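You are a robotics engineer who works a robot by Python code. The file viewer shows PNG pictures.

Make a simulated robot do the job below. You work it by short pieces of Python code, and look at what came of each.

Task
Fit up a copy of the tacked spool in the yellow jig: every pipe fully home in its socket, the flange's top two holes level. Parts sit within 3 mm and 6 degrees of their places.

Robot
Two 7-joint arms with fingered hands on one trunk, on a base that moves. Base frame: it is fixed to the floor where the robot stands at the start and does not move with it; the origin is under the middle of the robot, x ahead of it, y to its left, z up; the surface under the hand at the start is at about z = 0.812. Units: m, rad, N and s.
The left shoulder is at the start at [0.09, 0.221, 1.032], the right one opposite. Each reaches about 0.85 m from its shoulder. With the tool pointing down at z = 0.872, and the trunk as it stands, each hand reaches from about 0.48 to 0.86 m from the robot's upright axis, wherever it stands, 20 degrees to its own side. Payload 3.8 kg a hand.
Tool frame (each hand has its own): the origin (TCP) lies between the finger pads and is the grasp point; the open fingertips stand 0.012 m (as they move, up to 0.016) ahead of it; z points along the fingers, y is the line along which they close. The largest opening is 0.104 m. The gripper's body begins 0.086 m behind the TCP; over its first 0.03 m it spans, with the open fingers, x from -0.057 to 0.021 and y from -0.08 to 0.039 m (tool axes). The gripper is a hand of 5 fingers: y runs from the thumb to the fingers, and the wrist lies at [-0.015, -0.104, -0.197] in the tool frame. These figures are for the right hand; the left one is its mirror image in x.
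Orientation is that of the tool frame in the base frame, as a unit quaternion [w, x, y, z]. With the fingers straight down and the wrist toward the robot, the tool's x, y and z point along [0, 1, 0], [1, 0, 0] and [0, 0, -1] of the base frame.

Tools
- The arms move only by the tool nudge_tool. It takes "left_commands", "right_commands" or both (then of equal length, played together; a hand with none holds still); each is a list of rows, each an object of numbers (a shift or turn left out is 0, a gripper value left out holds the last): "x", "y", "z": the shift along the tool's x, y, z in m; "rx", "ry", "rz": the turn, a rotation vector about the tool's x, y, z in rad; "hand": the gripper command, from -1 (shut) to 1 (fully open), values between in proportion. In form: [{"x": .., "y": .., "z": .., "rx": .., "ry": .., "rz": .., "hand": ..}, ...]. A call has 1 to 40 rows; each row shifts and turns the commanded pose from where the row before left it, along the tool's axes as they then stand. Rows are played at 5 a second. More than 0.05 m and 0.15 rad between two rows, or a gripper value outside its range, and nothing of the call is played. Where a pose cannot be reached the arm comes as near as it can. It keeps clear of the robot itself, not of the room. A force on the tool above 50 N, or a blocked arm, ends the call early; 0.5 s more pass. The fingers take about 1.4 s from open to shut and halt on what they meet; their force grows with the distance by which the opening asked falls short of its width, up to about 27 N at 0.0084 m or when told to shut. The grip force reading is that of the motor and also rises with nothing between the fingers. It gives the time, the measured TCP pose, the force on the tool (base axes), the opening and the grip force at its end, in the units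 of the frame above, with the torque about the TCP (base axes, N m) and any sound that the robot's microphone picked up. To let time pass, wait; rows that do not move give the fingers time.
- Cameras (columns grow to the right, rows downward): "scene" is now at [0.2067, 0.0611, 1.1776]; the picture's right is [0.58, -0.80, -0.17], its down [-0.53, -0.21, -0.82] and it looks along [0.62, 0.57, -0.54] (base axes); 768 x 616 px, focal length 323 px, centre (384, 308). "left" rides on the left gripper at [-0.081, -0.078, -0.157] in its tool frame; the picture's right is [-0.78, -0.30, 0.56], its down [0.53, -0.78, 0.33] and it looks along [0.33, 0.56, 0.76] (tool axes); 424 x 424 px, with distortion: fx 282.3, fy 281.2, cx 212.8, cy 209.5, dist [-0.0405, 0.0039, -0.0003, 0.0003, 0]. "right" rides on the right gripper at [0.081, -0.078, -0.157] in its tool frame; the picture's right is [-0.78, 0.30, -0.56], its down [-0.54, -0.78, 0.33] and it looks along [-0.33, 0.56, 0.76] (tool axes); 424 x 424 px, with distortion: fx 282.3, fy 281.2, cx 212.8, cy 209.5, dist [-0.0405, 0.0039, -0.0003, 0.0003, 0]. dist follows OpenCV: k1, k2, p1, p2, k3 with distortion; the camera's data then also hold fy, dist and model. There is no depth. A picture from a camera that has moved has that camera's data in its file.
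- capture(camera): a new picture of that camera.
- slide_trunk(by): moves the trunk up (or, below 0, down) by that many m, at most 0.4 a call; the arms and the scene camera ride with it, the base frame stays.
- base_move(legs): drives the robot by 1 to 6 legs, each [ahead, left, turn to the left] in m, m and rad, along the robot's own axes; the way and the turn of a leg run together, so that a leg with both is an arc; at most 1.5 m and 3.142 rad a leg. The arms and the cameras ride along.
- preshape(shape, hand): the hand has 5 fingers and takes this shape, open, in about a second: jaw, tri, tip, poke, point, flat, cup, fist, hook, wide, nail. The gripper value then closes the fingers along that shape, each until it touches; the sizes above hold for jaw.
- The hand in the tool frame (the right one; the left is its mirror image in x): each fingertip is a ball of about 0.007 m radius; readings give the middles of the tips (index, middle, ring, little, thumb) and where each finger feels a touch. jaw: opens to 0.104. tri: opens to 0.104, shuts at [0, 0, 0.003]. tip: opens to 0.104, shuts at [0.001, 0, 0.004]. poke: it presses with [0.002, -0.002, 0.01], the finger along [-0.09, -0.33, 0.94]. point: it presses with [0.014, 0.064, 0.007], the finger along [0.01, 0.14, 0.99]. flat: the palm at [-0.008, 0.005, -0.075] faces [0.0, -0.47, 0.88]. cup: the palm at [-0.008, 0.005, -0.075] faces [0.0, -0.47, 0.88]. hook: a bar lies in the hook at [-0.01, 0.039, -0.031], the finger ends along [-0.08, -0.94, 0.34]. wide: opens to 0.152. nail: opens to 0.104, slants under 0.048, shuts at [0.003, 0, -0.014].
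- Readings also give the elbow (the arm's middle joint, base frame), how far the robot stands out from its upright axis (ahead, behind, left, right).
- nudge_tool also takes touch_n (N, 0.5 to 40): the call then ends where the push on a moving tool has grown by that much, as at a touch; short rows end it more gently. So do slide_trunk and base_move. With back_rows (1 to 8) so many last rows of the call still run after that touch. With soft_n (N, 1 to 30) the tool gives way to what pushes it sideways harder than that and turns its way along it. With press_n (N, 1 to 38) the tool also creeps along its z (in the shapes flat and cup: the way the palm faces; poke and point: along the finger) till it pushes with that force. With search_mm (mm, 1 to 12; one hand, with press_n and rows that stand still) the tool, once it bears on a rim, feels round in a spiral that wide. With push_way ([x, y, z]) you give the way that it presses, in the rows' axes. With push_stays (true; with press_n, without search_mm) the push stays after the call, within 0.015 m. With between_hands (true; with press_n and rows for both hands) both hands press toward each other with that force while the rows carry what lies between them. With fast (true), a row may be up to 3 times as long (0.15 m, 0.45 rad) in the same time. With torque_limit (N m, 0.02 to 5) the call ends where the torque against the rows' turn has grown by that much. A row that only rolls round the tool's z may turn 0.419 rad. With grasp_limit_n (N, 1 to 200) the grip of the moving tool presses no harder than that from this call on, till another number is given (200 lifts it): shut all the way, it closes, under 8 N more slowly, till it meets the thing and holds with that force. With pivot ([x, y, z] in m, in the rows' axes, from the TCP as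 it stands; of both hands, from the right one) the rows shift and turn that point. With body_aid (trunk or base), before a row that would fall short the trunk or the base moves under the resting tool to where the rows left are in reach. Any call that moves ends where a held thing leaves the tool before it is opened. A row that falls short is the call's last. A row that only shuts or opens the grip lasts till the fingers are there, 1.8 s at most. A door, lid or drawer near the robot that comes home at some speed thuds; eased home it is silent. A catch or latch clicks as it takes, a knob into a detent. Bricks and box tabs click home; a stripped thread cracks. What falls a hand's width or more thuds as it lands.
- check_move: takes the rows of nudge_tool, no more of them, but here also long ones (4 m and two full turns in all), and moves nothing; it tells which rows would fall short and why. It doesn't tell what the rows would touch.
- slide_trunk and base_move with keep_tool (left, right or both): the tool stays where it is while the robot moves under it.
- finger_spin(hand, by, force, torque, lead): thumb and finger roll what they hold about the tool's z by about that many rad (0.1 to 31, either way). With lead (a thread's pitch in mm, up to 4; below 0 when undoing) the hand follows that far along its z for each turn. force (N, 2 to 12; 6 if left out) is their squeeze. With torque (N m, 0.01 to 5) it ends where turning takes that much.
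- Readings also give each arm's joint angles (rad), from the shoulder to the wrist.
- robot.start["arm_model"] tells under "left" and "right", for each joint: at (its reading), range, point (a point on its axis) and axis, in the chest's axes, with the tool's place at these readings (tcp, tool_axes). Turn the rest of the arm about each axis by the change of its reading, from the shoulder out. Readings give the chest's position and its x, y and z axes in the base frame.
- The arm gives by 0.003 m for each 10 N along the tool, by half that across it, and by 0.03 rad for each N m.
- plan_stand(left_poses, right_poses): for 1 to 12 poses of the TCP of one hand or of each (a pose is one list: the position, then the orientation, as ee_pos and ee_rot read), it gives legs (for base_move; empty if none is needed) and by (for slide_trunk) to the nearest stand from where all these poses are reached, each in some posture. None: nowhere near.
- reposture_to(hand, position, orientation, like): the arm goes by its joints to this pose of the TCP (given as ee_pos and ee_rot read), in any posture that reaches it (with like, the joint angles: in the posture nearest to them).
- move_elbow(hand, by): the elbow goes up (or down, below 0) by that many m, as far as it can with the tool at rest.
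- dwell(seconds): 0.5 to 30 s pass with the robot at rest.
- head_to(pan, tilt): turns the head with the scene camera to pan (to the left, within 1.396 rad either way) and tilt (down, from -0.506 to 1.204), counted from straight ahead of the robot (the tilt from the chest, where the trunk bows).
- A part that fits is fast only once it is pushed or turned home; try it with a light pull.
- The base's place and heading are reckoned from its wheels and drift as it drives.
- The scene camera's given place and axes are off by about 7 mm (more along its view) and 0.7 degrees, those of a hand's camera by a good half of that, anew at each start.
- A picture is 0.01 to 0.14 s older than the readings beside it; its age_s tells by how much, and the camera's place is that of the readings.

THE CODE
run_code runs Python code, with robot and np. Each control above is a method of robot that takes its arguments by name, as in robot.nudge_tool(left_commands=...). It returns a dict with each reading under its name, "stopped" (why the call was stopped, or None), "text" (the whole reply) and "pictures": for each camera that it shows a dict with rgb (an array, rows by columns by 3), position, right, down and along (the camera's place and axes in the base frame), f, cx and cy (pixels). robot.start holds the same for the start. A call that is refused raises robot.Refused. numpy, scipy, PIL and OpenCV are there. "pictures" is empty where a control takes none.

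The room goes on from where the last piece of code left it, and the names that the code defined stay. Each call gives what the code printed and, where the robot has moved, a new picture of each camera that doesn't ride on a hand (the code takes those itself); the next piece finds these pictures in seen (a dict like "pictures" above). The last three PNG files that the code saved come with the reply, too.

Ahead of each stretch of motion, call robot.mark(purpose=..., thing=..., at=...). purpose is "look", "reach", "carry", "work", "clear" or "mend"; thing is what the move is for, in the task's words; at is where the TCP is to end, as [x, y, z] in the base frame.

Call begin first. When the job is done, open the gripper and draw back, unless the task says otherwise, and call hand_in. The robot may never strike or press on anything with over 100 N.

Request:
begin()

```text
The code runs in /workdir/runs/start0.
t: 0.0
left_ee_pos: [0.3417, 0.3848, 1.1064]
left_ee_rot: [0.0, 0.707, 0.707, 0.0]
left_ft_force: [0.5, 0.5, 0.5]
left_moment: [0.01, 0.03, 0.01]
left_opening: 0.1037
left_gripper_force: 0.0
left_shape: jaw
left_fingertips: [[-0.0063, 0.0585, 0.0034], [0.0109, 0.0587, 0.0042], [0.0275, 0.0604, 0.0004], [0.0433, 0.0568, -0.0189], [0.0005, -0.0583, 0.0024]]
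left_joint angles: [0.37, 1.456, 1.021, 2.117, 1.733, -2.011, 0.499]
left_elbow: [0.1055, 0.5156, 1.0229]
right_ee_pos: [0.4263, 0.0596, 1.1596]
right_ee_rot: [0.0, 0.707, 0.707, 0.001]
right_ft_force: [-0.4, 1.0, 0.0]
right_moment: [-0.01, 0.0, 0.02]
right_opening: 0.1035
right_gripper_force: 0.3
right_shape: jaw
right_fingertips: [[0.0051, 0.0582, 0.0028], [-0.0113, 0.0593, 0.0037], [-0.0281, 0.0593, 0.0006], [-0.0429, 0.0573, -0.0186], [0.0002, -0.0593, 0.0013]]
right_joint angles: [2.407, 0.162, -1.117, 1.576, -1.672, 2.007, -1.773]
right_elbow: [0.3337, -0.2428, 1.198]
trunk travel left (down, up): [-0.125, 0.331]
robot x, y, heading: [-0.0033, -0.0015, -0.0]
stands out: [0.503, 0.316, 0.58, 0.311]
chest position: [0.0525, -0.0004, 1.0429]
chest axes: [[0.9593, 0.0, -0.2825], [0.0, 1.0, -0.0001], [0.2825, 0.0001, 0.9593]]
head pan, tilt: [0.649, 0.351]
at 0 s; pictures: scene
```

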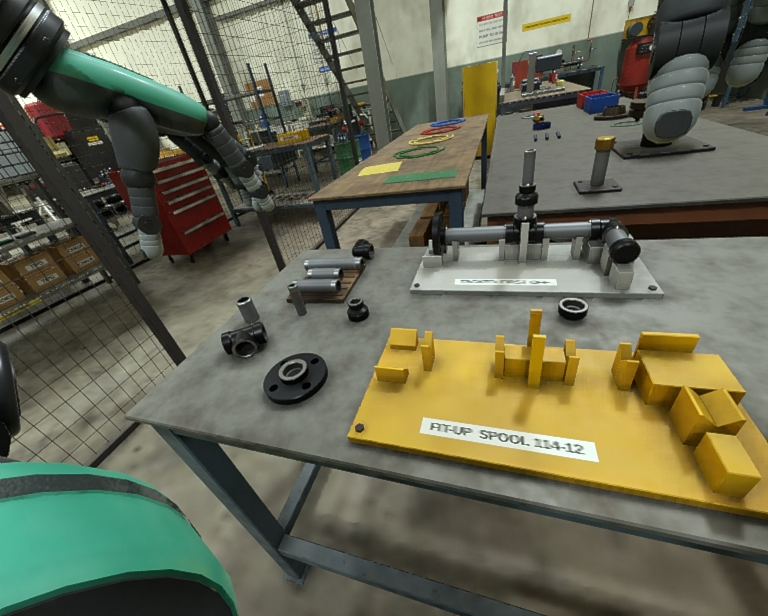

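```python
import numpy as np, cv2, json, os
from PIL import Image
print(robot.start.keys())
print({k:v for k,v in robot.start['pictures']['scene'].items() if k!='rgb'})
print(robot.start['arm_model'])
print([m for m in dir(robot) if not m.startswith('_')])
def sv(p,name,box=None,s=1):
    im=p['rgb']
    if box is not None:
        x0,y0,x1,y1=box; im=im[y0:y1,x0:x1]
    if s!=1: im=cv2.resize(im,None,fx=s,fy=s,interpolation=cv2.INTER_CUBIC)
    Image.fromarray(im).save(name)
P0=robot.start['pictures']['scene']
sv(P0,'a.png',(200,220,420,420),5)
sv(P0,'b.png',(400,130,680,330),4)
L0=robot.capture(camera='left'); R0=robot.capture(camera='right')
print(L0.keys()); print(L0['text'])
im=np.hstack([L0['pictures']['left']['rgb'],R0['pictures']['right']['rgb']])
Image.fromarray(cv2.resize(im,None,fx=2,fy=2,interpolation=cv2.INTER_CUBIC)).save('c.png')
```

```text
dict_keys(['stopped', 'text', 't', 'left_ee_pos', 'left_ee_rot', 'left_ft_force', 'left_moment', 'left_opening', 'left_gripper_force', 'left_shape', 'left_fingertips', 'left_joint angles', 'left_elbow', 'right_ee_pos', 'right_ee_rot', 'right_ft_force', 'right_moment', 'right_opening', 'right_gripper_force', 'right_shape', 'right_fingertips', 'right_joint angles', 'right_elbow', 'trunk travel left (down, up)', 'robot x, y, heading', 'stands out', 'chest position', 'chest axes', 'head pan, tilt', 'pictures', 'arm_model'])
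{'position': array([0.2067, 0.0611, 1.1776]), 'right': array([ 0.5795, -0.7969, -0.1706]), 'down': array([-0.5282, -0.2079, -0.8233]), 'along': array([ 0.6206,  0.5672, -0.5414]), 'f': 323.0, 'cx': 384.0, 'cy': 308.0, 'age_s': 0.043}
{'left': {'at': [0.37018, 1.4563, 1.02137, 2.11691, 1.73276, -2.0101, 0.49882], 'range': [[-1.15192, 2.96706], [-0.40143, 2.56563], [-2.56563, 2.56563], [0.03491, 2.51327], [-2.86234, 2.86234], [-2.00713, 2.00713], [-3.00197, 3.00197]], 'point': [[0.0397, 0.1519, 0.0002], [0.0397, 0.221, 0.0002], [0.0433, 0.308, -0.0091], [0.057, 0.514, -0.0019], [0.0747, 0.4951, 0.104], [0.1043, 0.3986, 0.3029], [0.1484, 0.3986, 0.2701]], 'axis': [[0.0, -1.0, -0.0001], [0.9322, 0.0, 0.362], [-0.0413, -0.9935, 0.1064], [0.9828, -0.0596, -0.1748], [-0.1324, 0.4329, -0.8917], [-0.2856, -0.8781, -0.3839], [-0.8028, 0.0005, 0.5963]], 'slides': [False, False, False, False, False, False, False], 'tcp': [0.2601, 0.3835, 0.1432], 'tool_axes': [[0.0004, 1.0, -0.0002], [0.9593, -0.0004, 0.2823], [0.2823, -0.0003, -0.9593]]}, 'right': {'at': [2.40629, 0.16284, -1.11753, 1.57656, -1.67255, 2.00678, -1.77273], 'range': [[-1.15192, 2.96706], [-0.40143, 2.56563], [-2.56563, 2.56563], [0.03491, 2.51327], [-2.86234, 2.86234], [-2.00713, 2.00713], [-3.00197, 3.00197]], 'point': [[0.0397, -0.1522, 0.0002], [0.0397, -0.2212, 0.0002], [0.0976, -0.2355, 0.0643], [0.2262, -0.2424, 0.2258], [0.2215, -0.1538, 0.2892], [0.17, 0.0442, 0.3779], [0.2142, 0.0442, 0.3451]], 'axis': [[0.0, -1.0, -0.0001], [0.7418, 0.0001, -0.6707], [0.6618, -0.1623, 0.7319], [-0.7145, -0.4321, 0.5502], [-0.2308, 0.888, 0.3977], [-0.5844, 0.2002, -0.7863], [0.8026, 0.0002, -0.5965]], 'slides': [False, False, False, False, False, False, False], 'tcp': [0.3259, 0.0593, 0.2182], 'tool_axes': [[-0.0003, 1.0, -0.0001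], [0.9594, 0.0003, 0.282], [0.282, 0.0, -0.9594]]}}
['Refused', 'start']
dict_keys(['stopped', 'text', 'taken', 'pictures'])
taken
at 0 s; pictures: a.png, b.png, c.png
```

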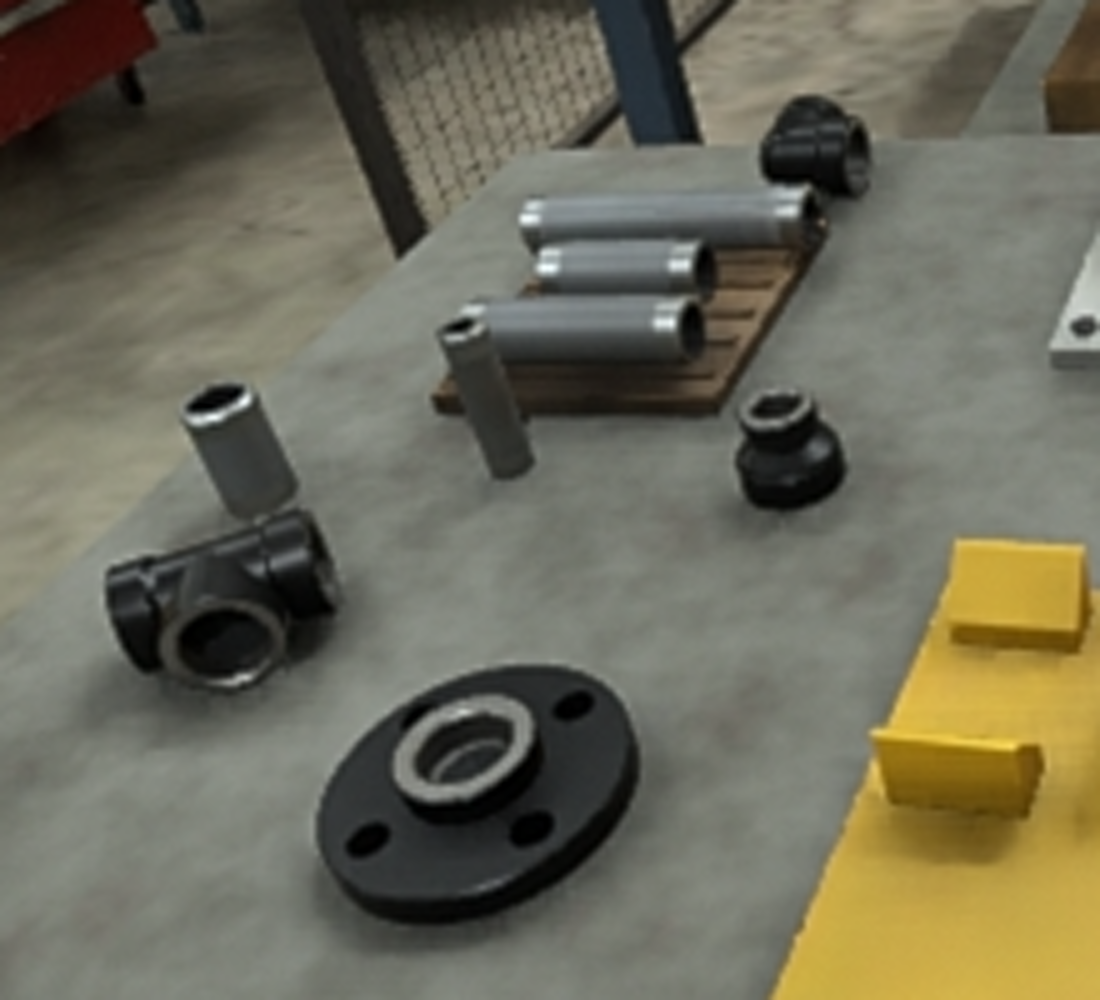

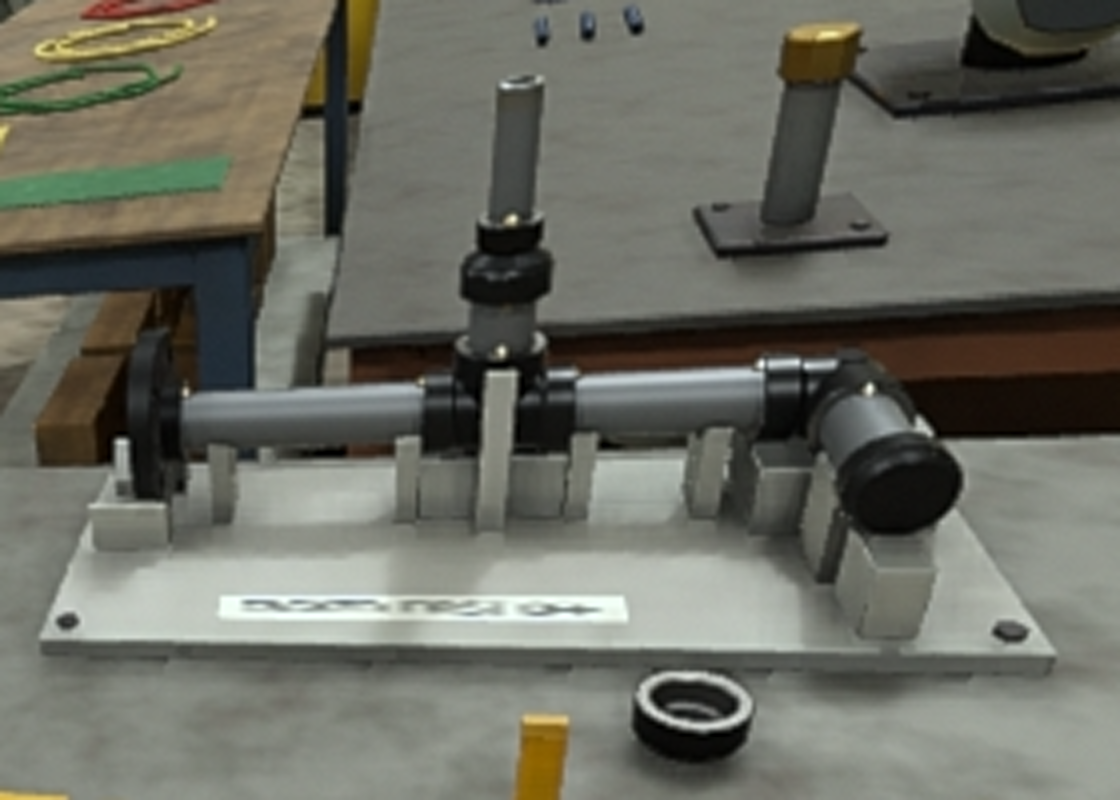

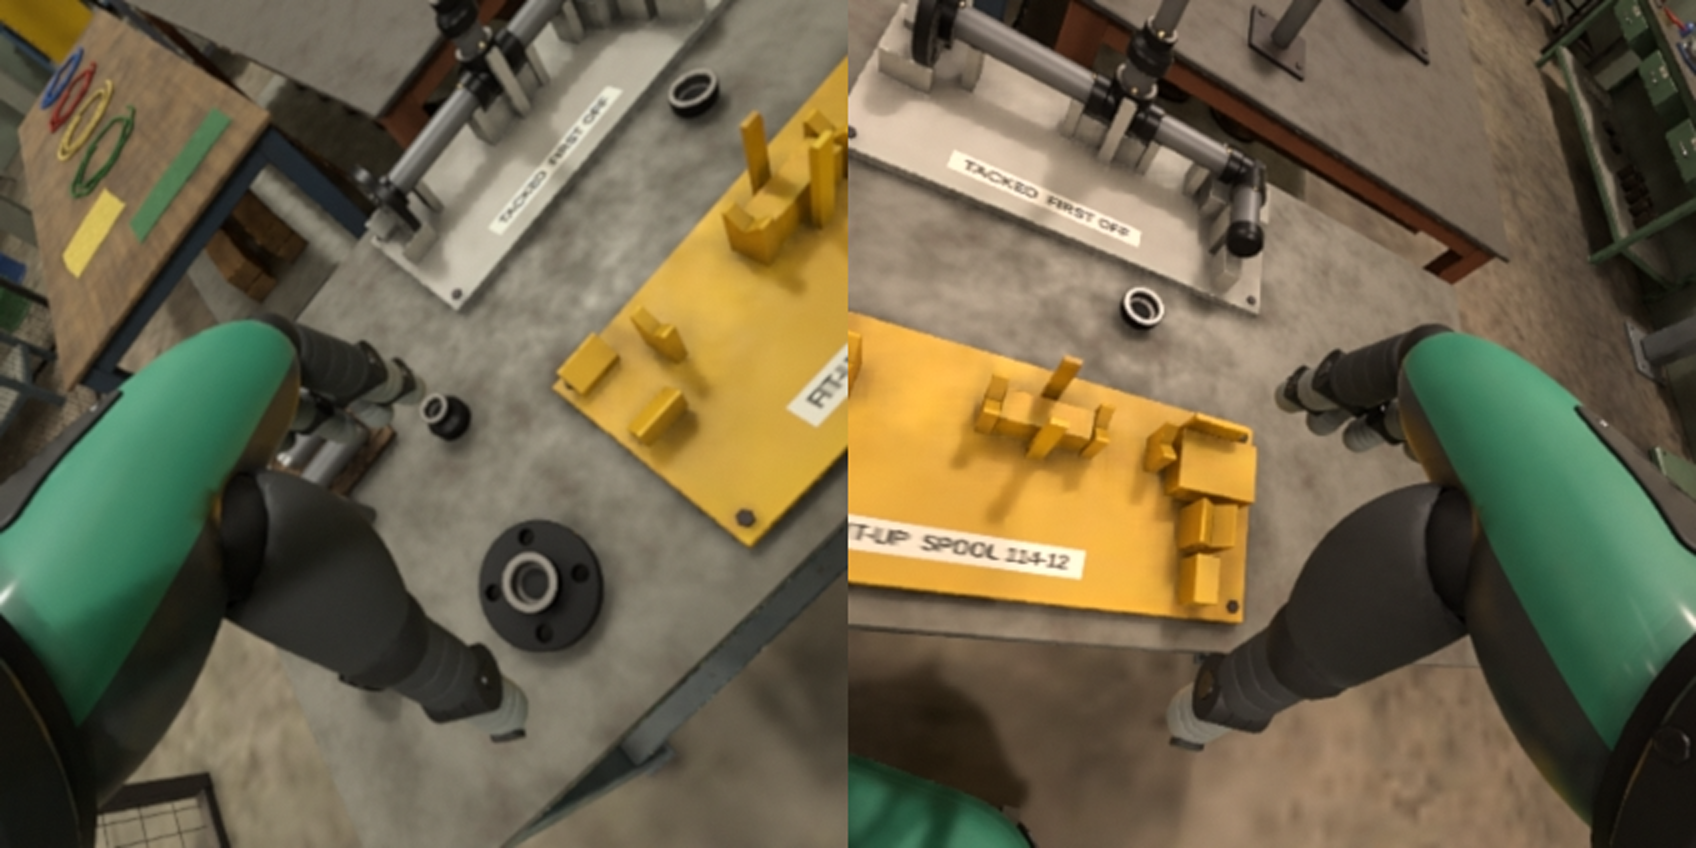

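```python
from scipy.spatial.transform import Rotation as Rot
print({k:v for k,v in L0['pictures']['left'].items() if k!='rgb'})
print({k:v for k,v in R0['pictures']['right'].items() if k!='rgb'})
PL0=L0['pictures']['left']; PR0=R0['pictures']['right']
def camK(p):
    fx=p['f']; fy=p.get('fy',fx)
    K=np.array([[fx,0,p['cx']],[0,fy,p['cy']],[0,0,1.]])
    d=np.array(p.get('dist',[0,0,0,0,0]),float)
    R=np.array([p['right'],p['down'],p['along']],float)
    u,_,vt=np.linalg.svd(R); R=u@vt
    return K,d,R,np.array(p['position'],float)
def proj(p,X):
    K,d,R,c=camK(p); X=np.asarray(X,float); sh=X.shape[:-1]
    Y=(X.reshape(-1,3)-c)@R.T
    x=Y[:,0]/Y[:,2]; y=Y[:,1]/Y[:,2]; r2=x*x+y*y
    rad=1+d[0]*r2+d[1]*r2*r2+d[4]*r2**3
    xd=x*rad+2*d[2]*x*y+d[3]*(r2+2*x*x); yd=y*rad+d[2]*(r2+2*y*y)+2*d[3]*x*y
    uv=np.stack([K[0,0]*xd+K[0,2],K[1,1]*yd+K[1,2]],-1)
    uv[Y[:,2]<=0.01]=-1e4
    return uv.reshape(sh+(2,))
def ray(p,uv):
    K,d,R,c=camK(p)
    n=cv2.undistortPoints(np.array(uv,float).reshape(-1,1,2),K,d).reshape(-1,2)
    v=np.c_[n,np.ones(len(n))]@R
    v/=np.linalg.norm(v,axis=1)[:,None]
    return c,(v[0] if np.ndim(uv)==1 else v)
def bp(p,uv,z):
    c,v=ray(p,uv)
    return c+v*((z-c[2])/v[...,2])[...,None] if v.ndim>1 else c+v*(z-c[2])/v[2]
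def tri(obs):
    A=np.zeros((3,3));b=np.zeros(3)
    rs=[ray(p,uv) for p,uv in obs]
    for c,v in rs:
        M=np.eye(3)-np.outer(v,v);A+=M;b+=M@c
    X=np.linalg.solve(A,b)
    return X,[np.linalg.norm(np.cross(X-c,v)) for c,v in rs]
def topview(p,z,x0,x1,y0,y1,res=0.001):
    xs=np.arange(x1,x0,-res); ys=np.arange(y1,y0,-res)
    X,Y=np.meshgrid(xs,ys,indexing='ij')
    uv=proj(p,np.stack([X,Y,np.full_like(X,z)],-1)).astype(np.float32)
    im=cv2.remap(p['rgb'],uv[...,0],uv[...,1],cv2.INTER_CUBIC)
    for x in np.arange(np.ceil(x0*10)/10,x1,0.1):
        r=int((x1-x)/res); cv2.line(im,(0,r),(im.shape[1],r),(0,255,255),1); cv2.putText(im,'%.1f'%x,(2,r-2),0,0.5,(255,0,0),1)
    for y in np.arange(np.ceil(y0*10)/10,y1,0.1):
        r=int((y1-y)/res); cv2.line(im,(r,0),(r,im.shape[0]),(0,255,255),1); cv2.putText(im,'%.1f'%y,(r+2,12),0,0.5,(255,0,0),1)
    return im
for n,p in (('a',P0),('b',PL0),('c',PR0)):
    Image.fromarray(topview(p,0.812,0.1,1.1,-0.3,0.9)).save(n+'.png')
```

```text
{'position': array([0.2643, 0.3022, 1.263 ]), 'right': array([-0.2977, -0.7762, -0.5557]), 'down': array([-0.7762,  0.5357, -0.3325]), 'along': array([ 0.5558,  0.3324, -0.762 ]), 'f': 282.3, 'cx': 212.8, 'cy': 209.5, 'fy': 281.2, 'dist': array([-0.0405,  0.0039, -0.0003,  0.0003,  0.    ]), 'model': 'radial', 'age_s': 0.033}
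{'position': array([0.3485, 0.1401, 1.3164]), 'right': array([ 0.2973, -0.7758,  0.5565]), 'down': array([-0.7773, -0.5351, -0.3307]), 'along': array([ 0.5544, -0.3343, -0.7622]), 'f': 282.3, 'cx': 212.8, 'cy': 209.5, 'fy': 281.2, 'dist': array([-0.0405,  0.0039, -0.0003,  0.0003,  0.    ]), 'model': 'radial', 'age_s': 0.042}
at 0 s; pictures: a.png, b.png, c.png
```

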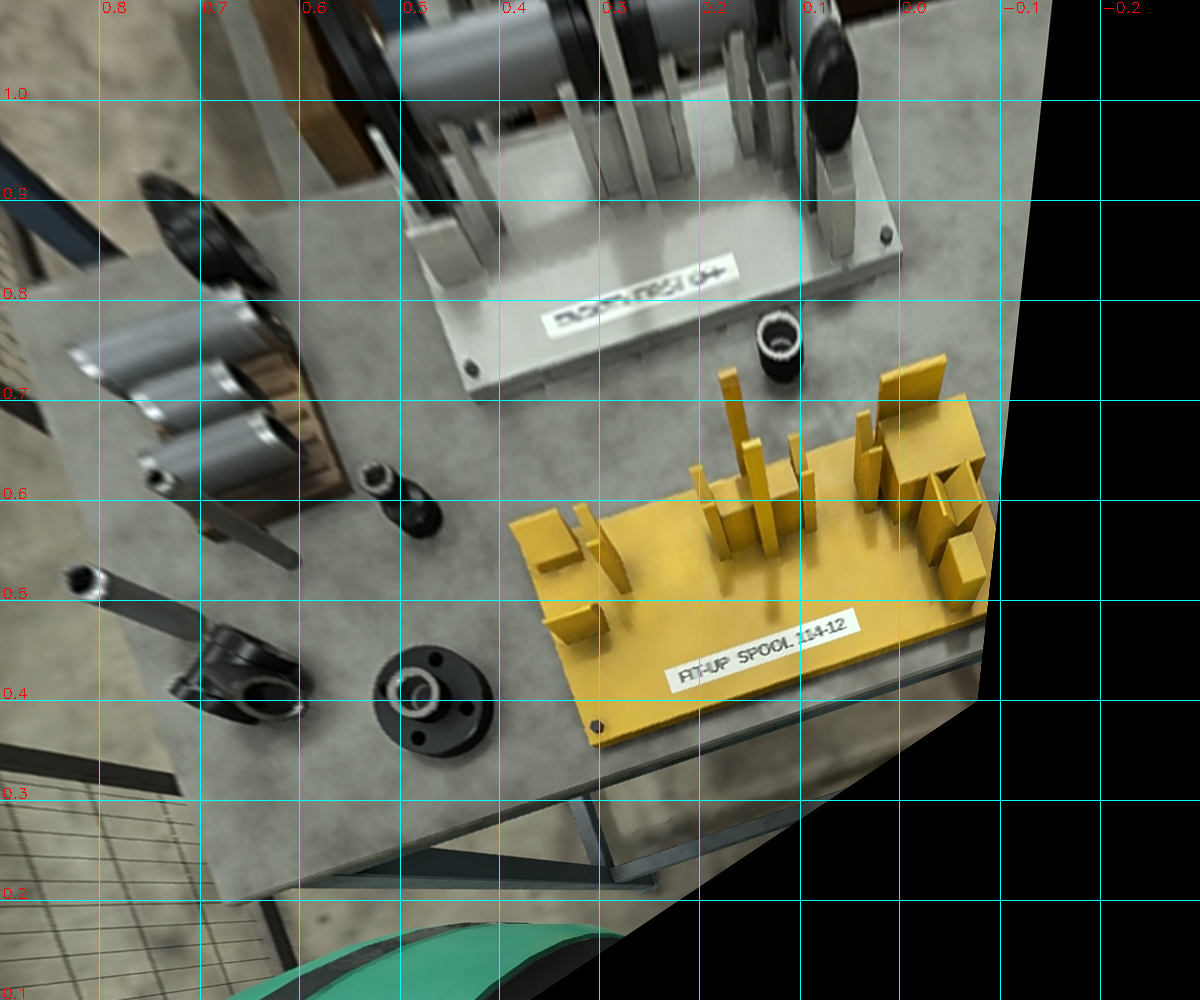

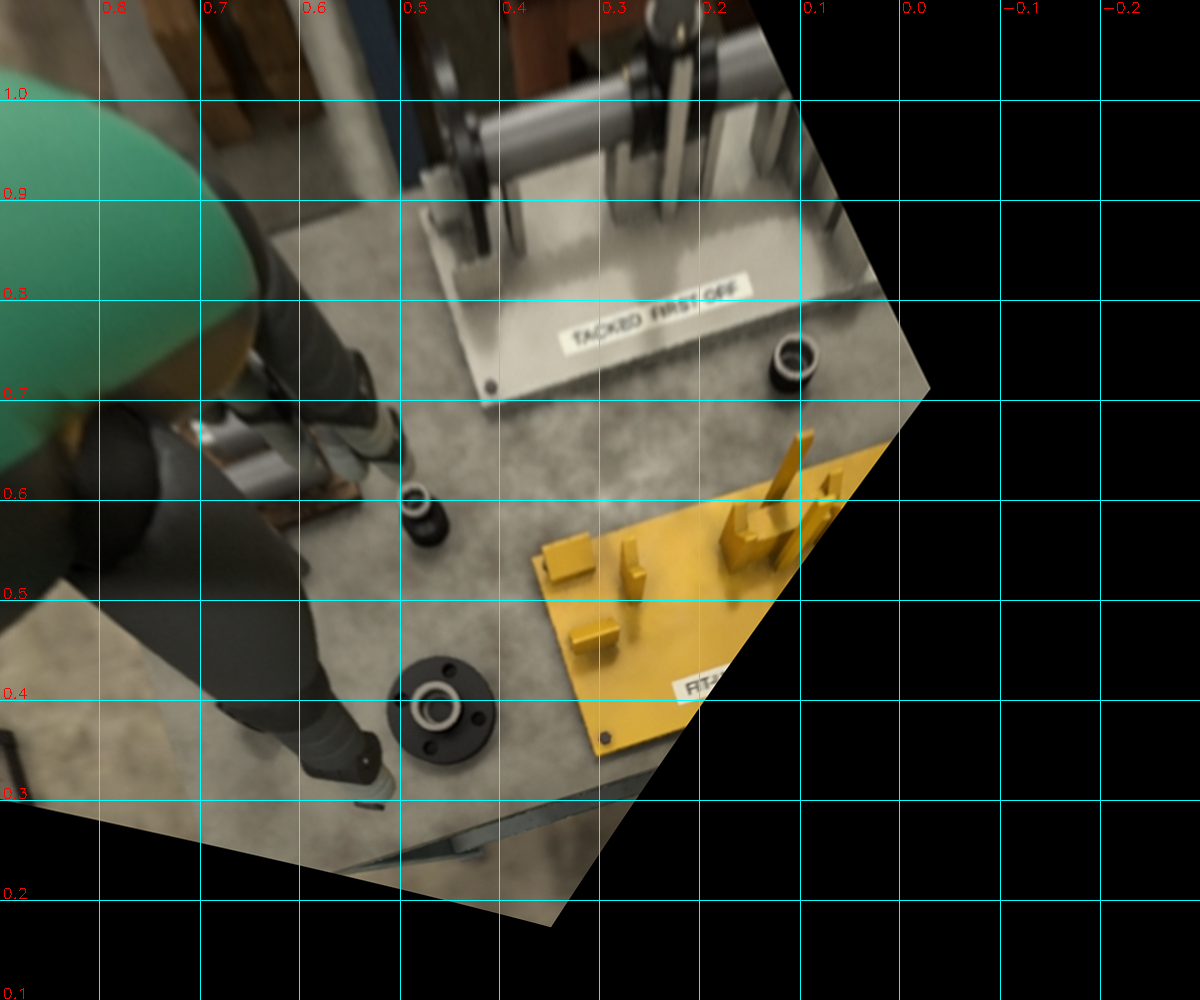

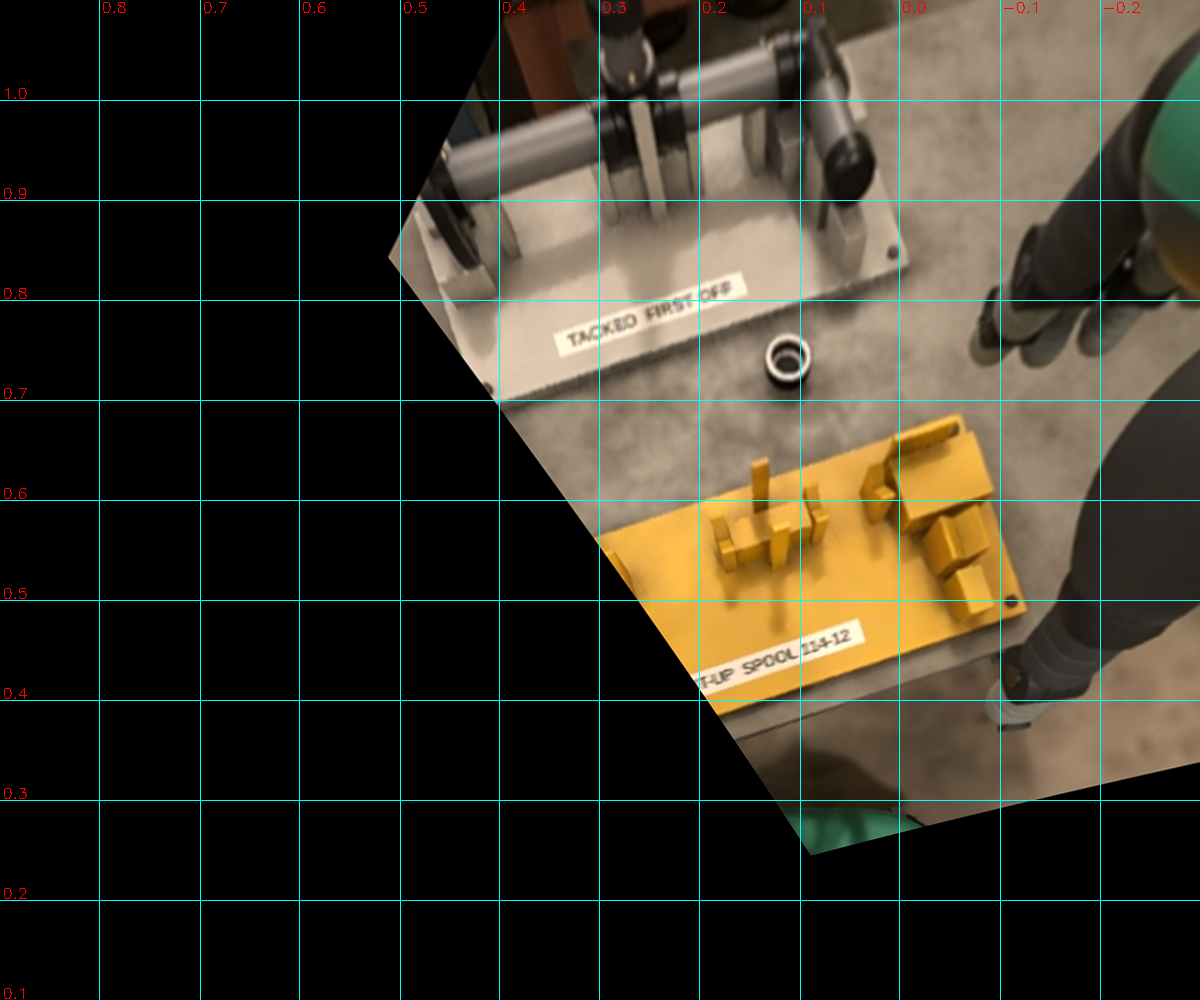

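```python
def cap(cam,n=4):
    ims=[]
    for i in range(n):
        p=robot.capture(camera=cam)['pictures'][cam]; ims.append(p['rgb'].astype(float))
    p=dict(p); p['rgb']=np.clip(np.mean(ims,0)+0.5,0,255).astype(np.uint8); p['cam']=cam
    return p
P0=cap('scene',6); PL0=cap('left',6); PR0=cap('right',6)
def zoom(p,name,box,s,gamma=1.0,grid=20,pts=None,lines=None):
    x0,y0,x1,y1=box
    im=p['rgb']
    M=np.array([[s,0,-(x0-0.5)*s-0.5],[0,s,-(y0-0.5)*s-0.5]],float)
    im=cv2.warpAffine(im,M,(int((x1-x0)*s),int((y1-y0)*s)),flags=cv2.INTER_CUBIC)
    if gamma!=1: im=(255*(im/255.)**gamma).astype(np.uint8)
    im=np.ascontiguousarray(im)
    f=lambda u,v:((u-x0+0.5)*s-0.5,(v-y0+0.5)*s-0.5)
    if grid:
        for u in range(int(np.ceil(x0/grid))*grid,x1,grid):
            a=int(round(f(u,0)[0])); cv2.line(im,(a,0),(a,8),(255,0,0),1); cv2.putText(im,str(u),(a+2,20),0,0.4,(255,0,0),1)
            for v in range(int(np.ceil(y0/grid))*grid,y1,grid):
                b=int(round(f(0,v)[1])); cv2.drawMarker(im,(a,b),(0,255,255),cv2.MARKER_CROSS,5,1)
        for v in range(int(np.ceil(y0/grid))*grid,y1,grid):
            b=int(round(f(0,v)[1])); cv2.line(im,(0,b),(8,b),(255,0,0),1); cv2.putText(im,str(v),(10,b+4),0,0.4,(255,0,0),1)
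    if lines is not None:
        for ln in lines:
            col=(0,255,0)
            if isinstance(ln,tuple): ln,col=ln
            uv=proj(p,ln)
            if (uv<-5e3).any(): continue
            q=np.stack(f(uv[:,0],uv[:,1]),-1)
            cv2.polylines(im,[np.round(q*16).astype(np.int32)],False,col,1,cv2.LINE_AA,4)
    if pts is not None:
        for uv in proj(p,np.array(pts)):
            a,b=f(*uv); cv2.drawMarker(im,(int(round(a)),int(round(b))),(255,0,255),cv2.MARKER_TILTED_CROSS,9,1)
    if name: Image.fromarray(im).save(name)
    return im
zoom(P0,'a.png',(340,290,600,460),5)
zoom(P0,'b.png',(590,310,768,520),5)
zoom(PR0,'c.png',(40,160,220,320),7)
```

```text
at 0 s; pictures: a.png, b.png, c.png
```

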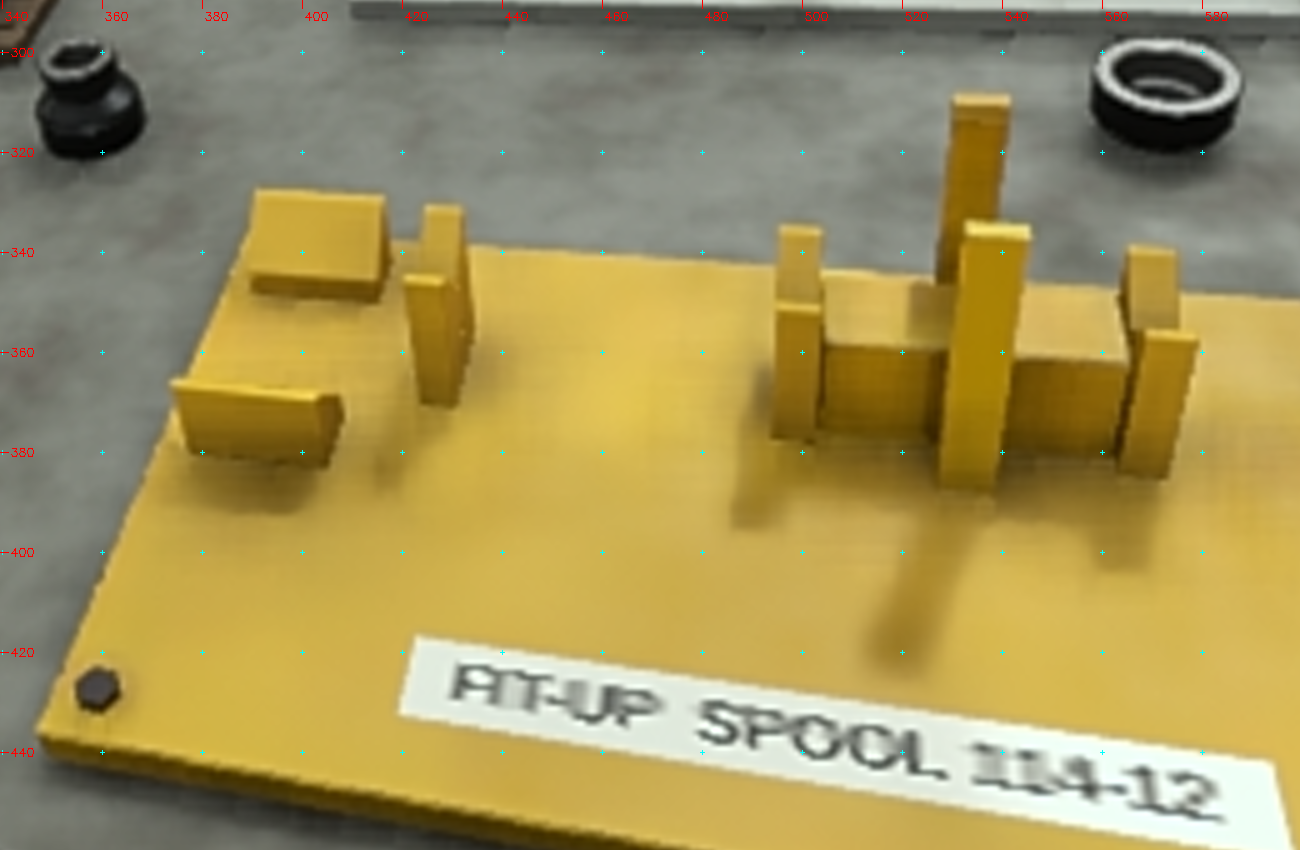

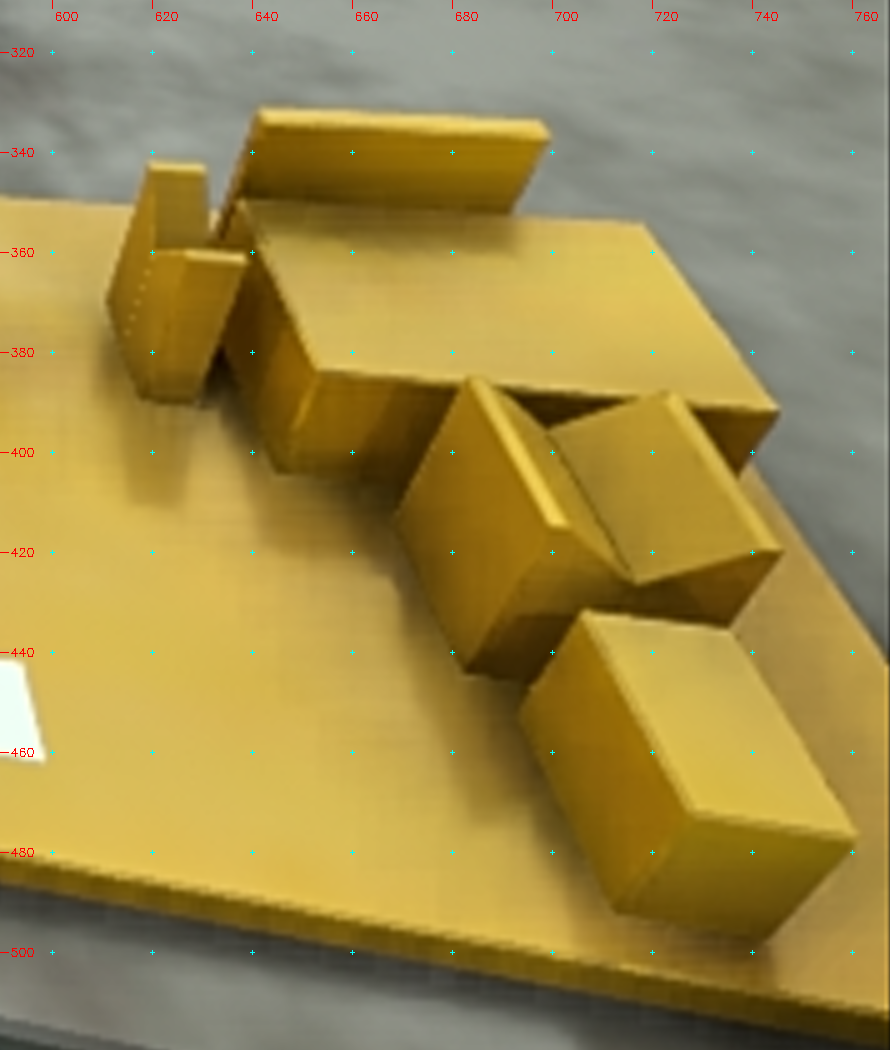

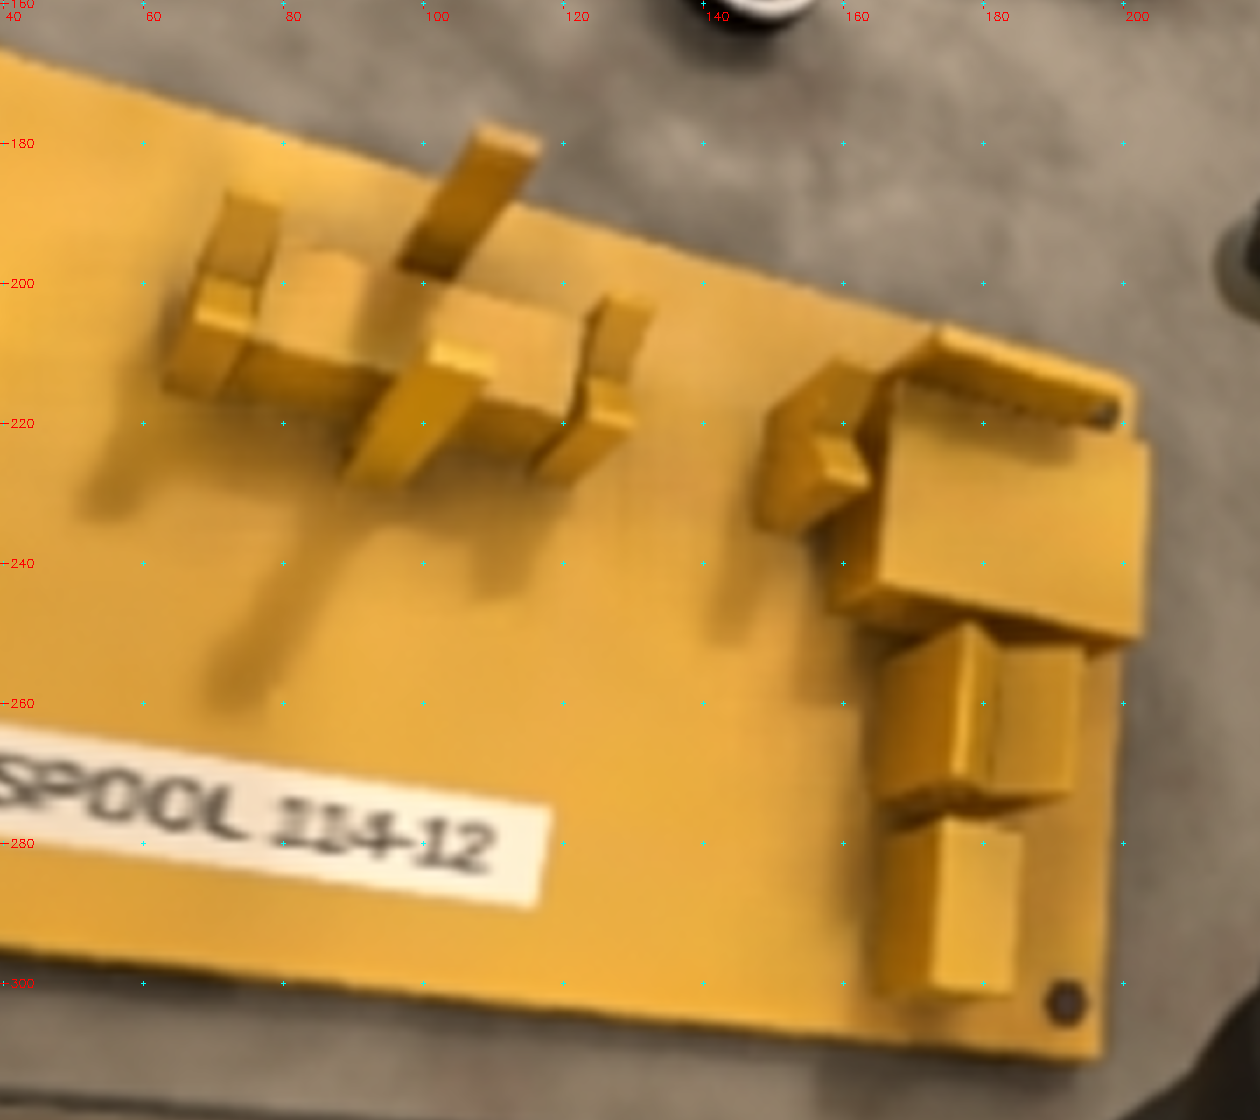

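```python
zoom(PR0,'a.png',(0,0,220,165),6,0.7)
zoom(PL0,'b.png',(170,0,380,170),6,0.7)
zoom(PL0,'c.png',(200,130,424,340),6,0.8)
```

```text
at 0 s; pictures: a.png, b.png, c.png
```

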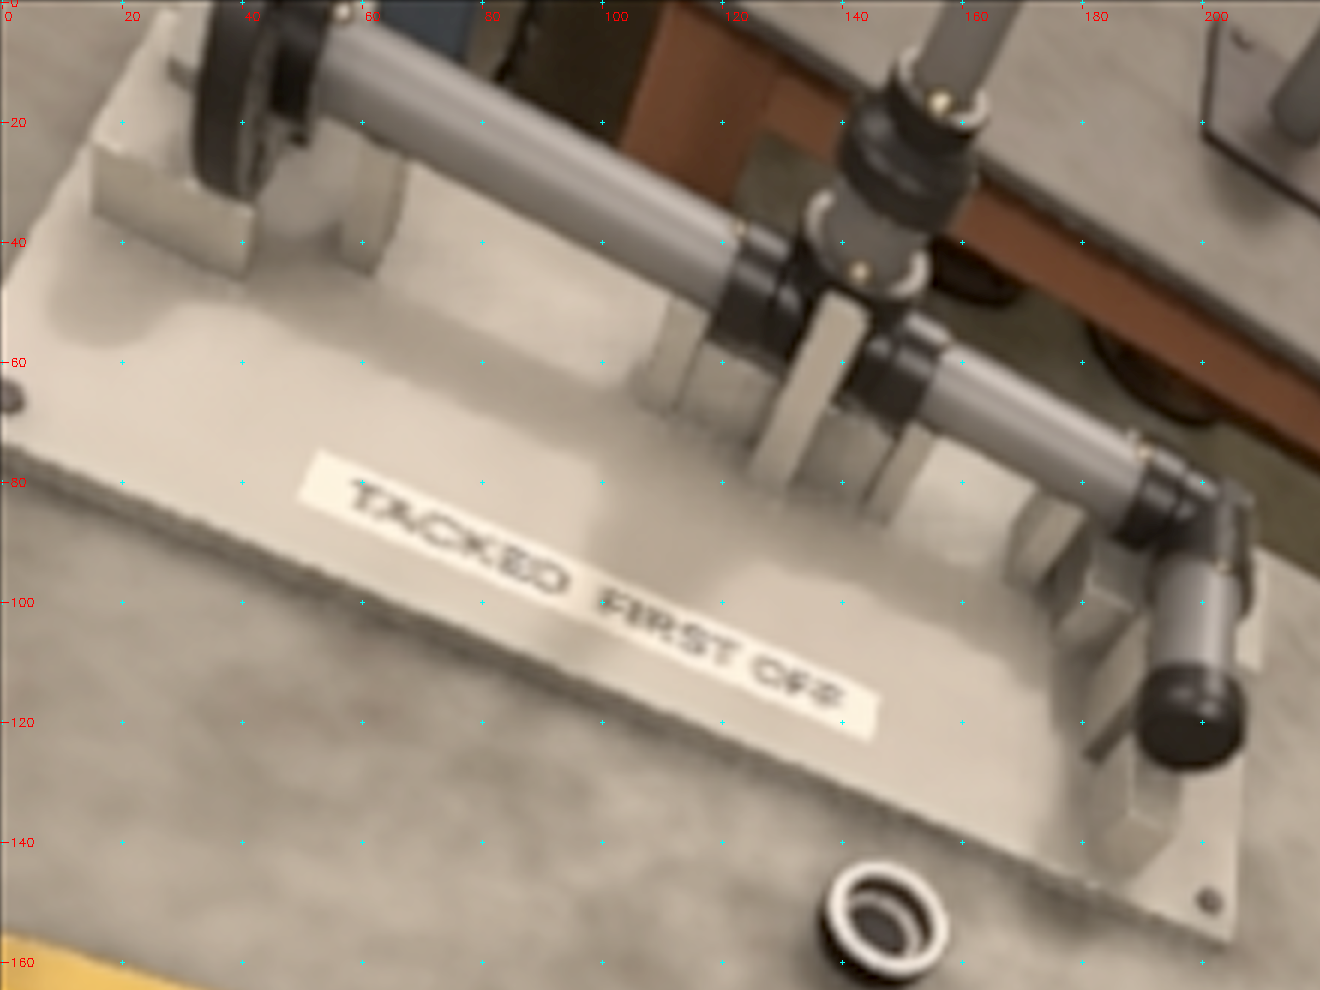

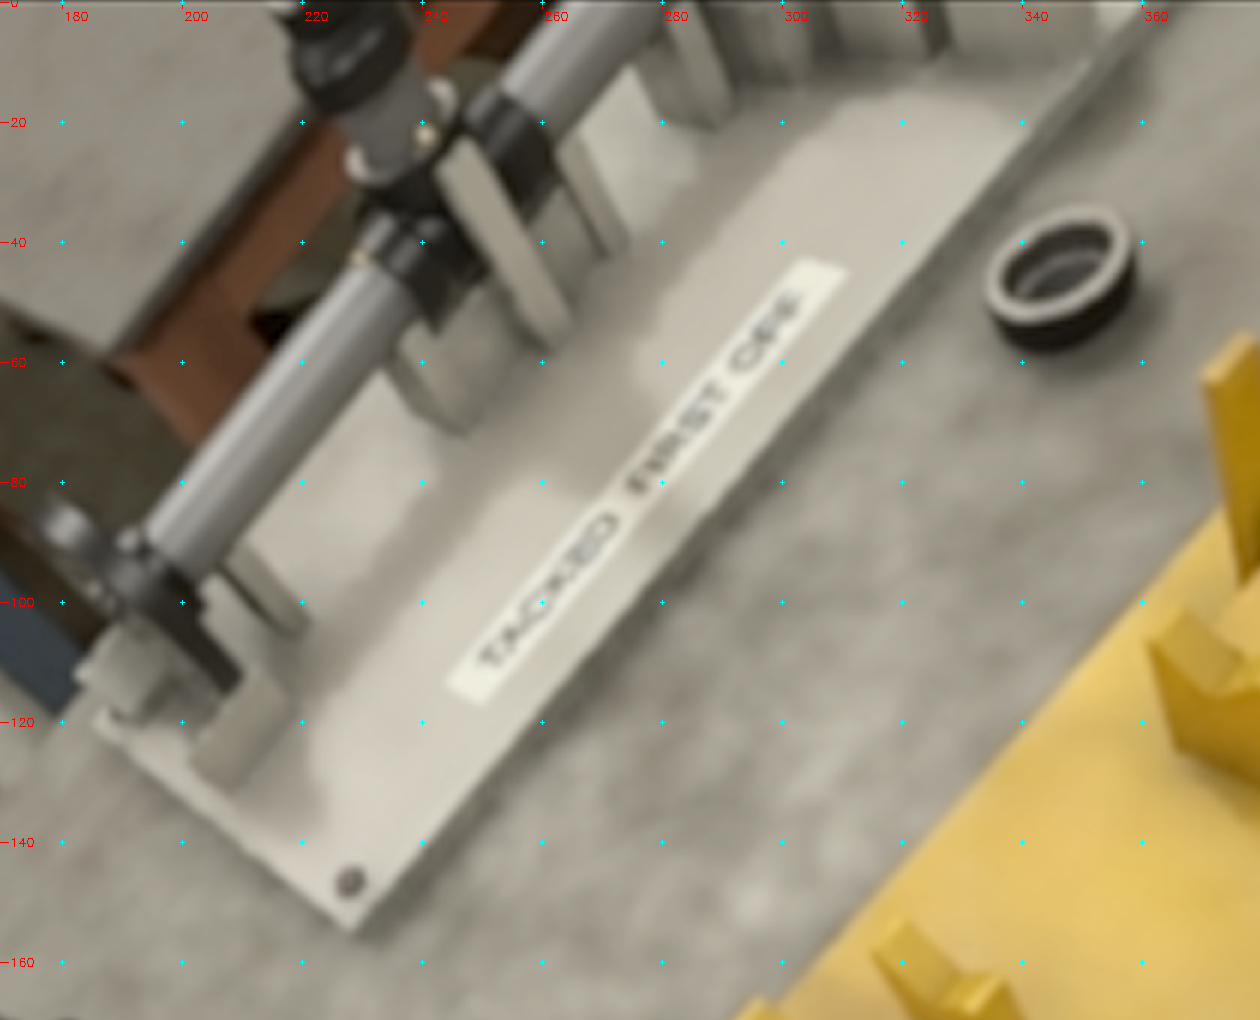

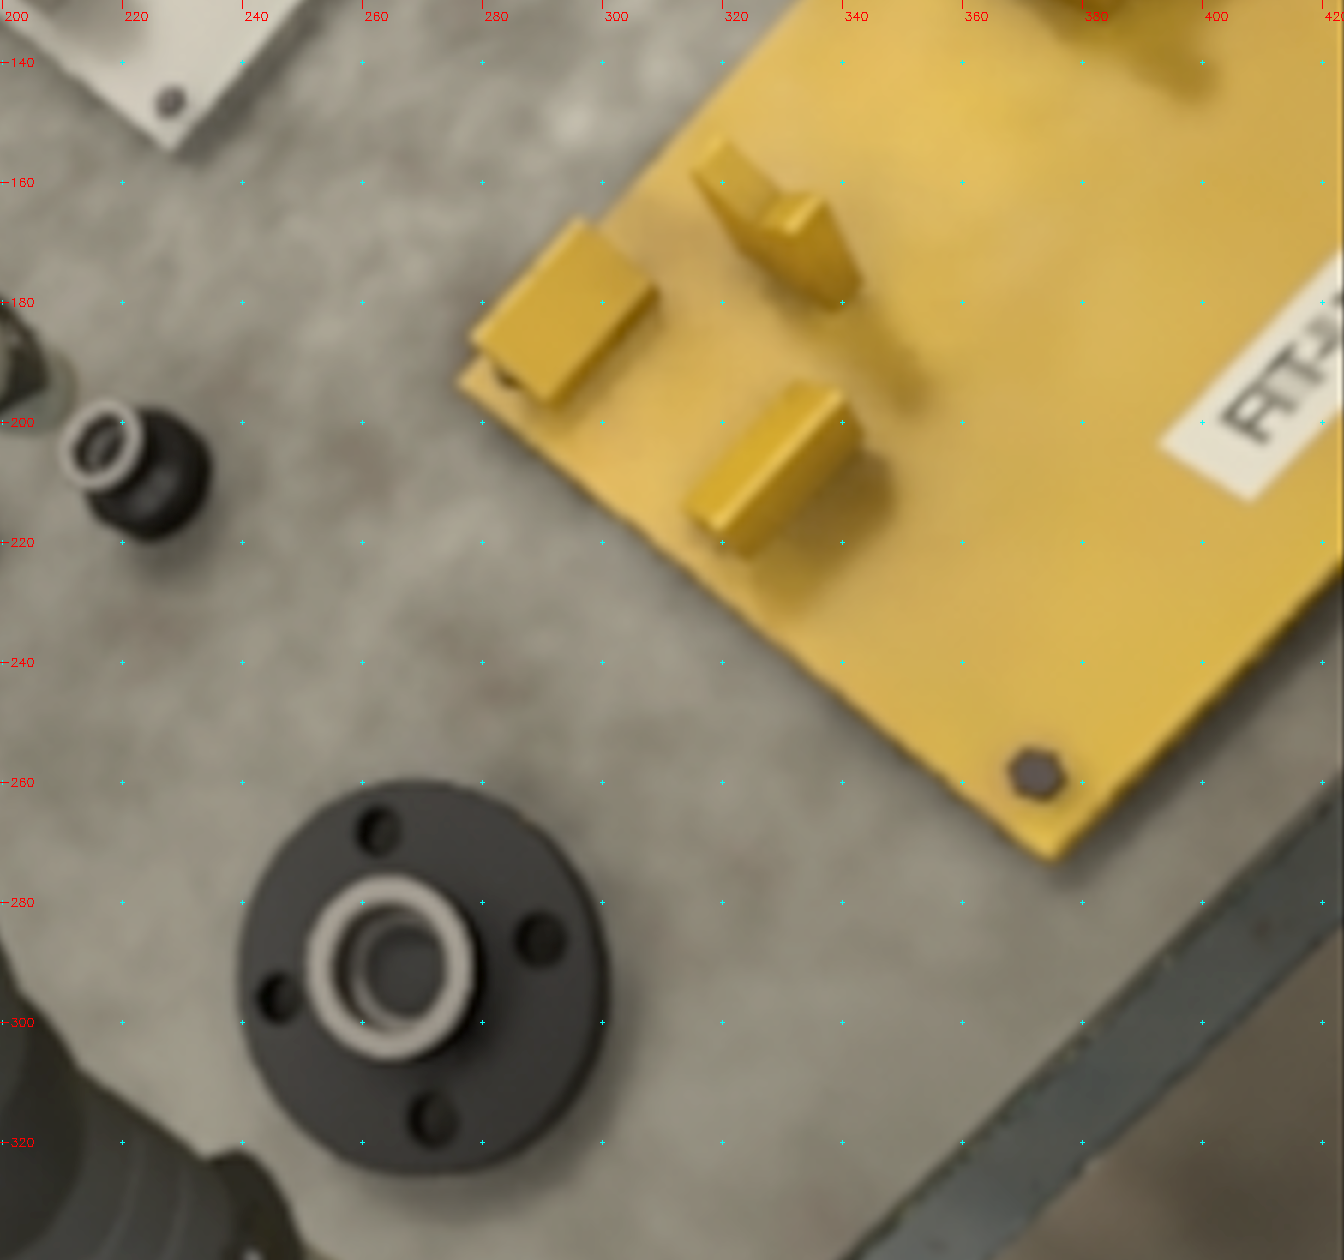

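```python
zoom(P0,'a.png',(405,195,545,305),9,0.6,10)
zoom(P0,'b.png',(535,195,675,305),9,0.6,10)
zoom(P0,'c.png',(210,230,390,410),7,0.6,10)
```

```text
at 0 s; pictures: a.png, b.png, c.png
```

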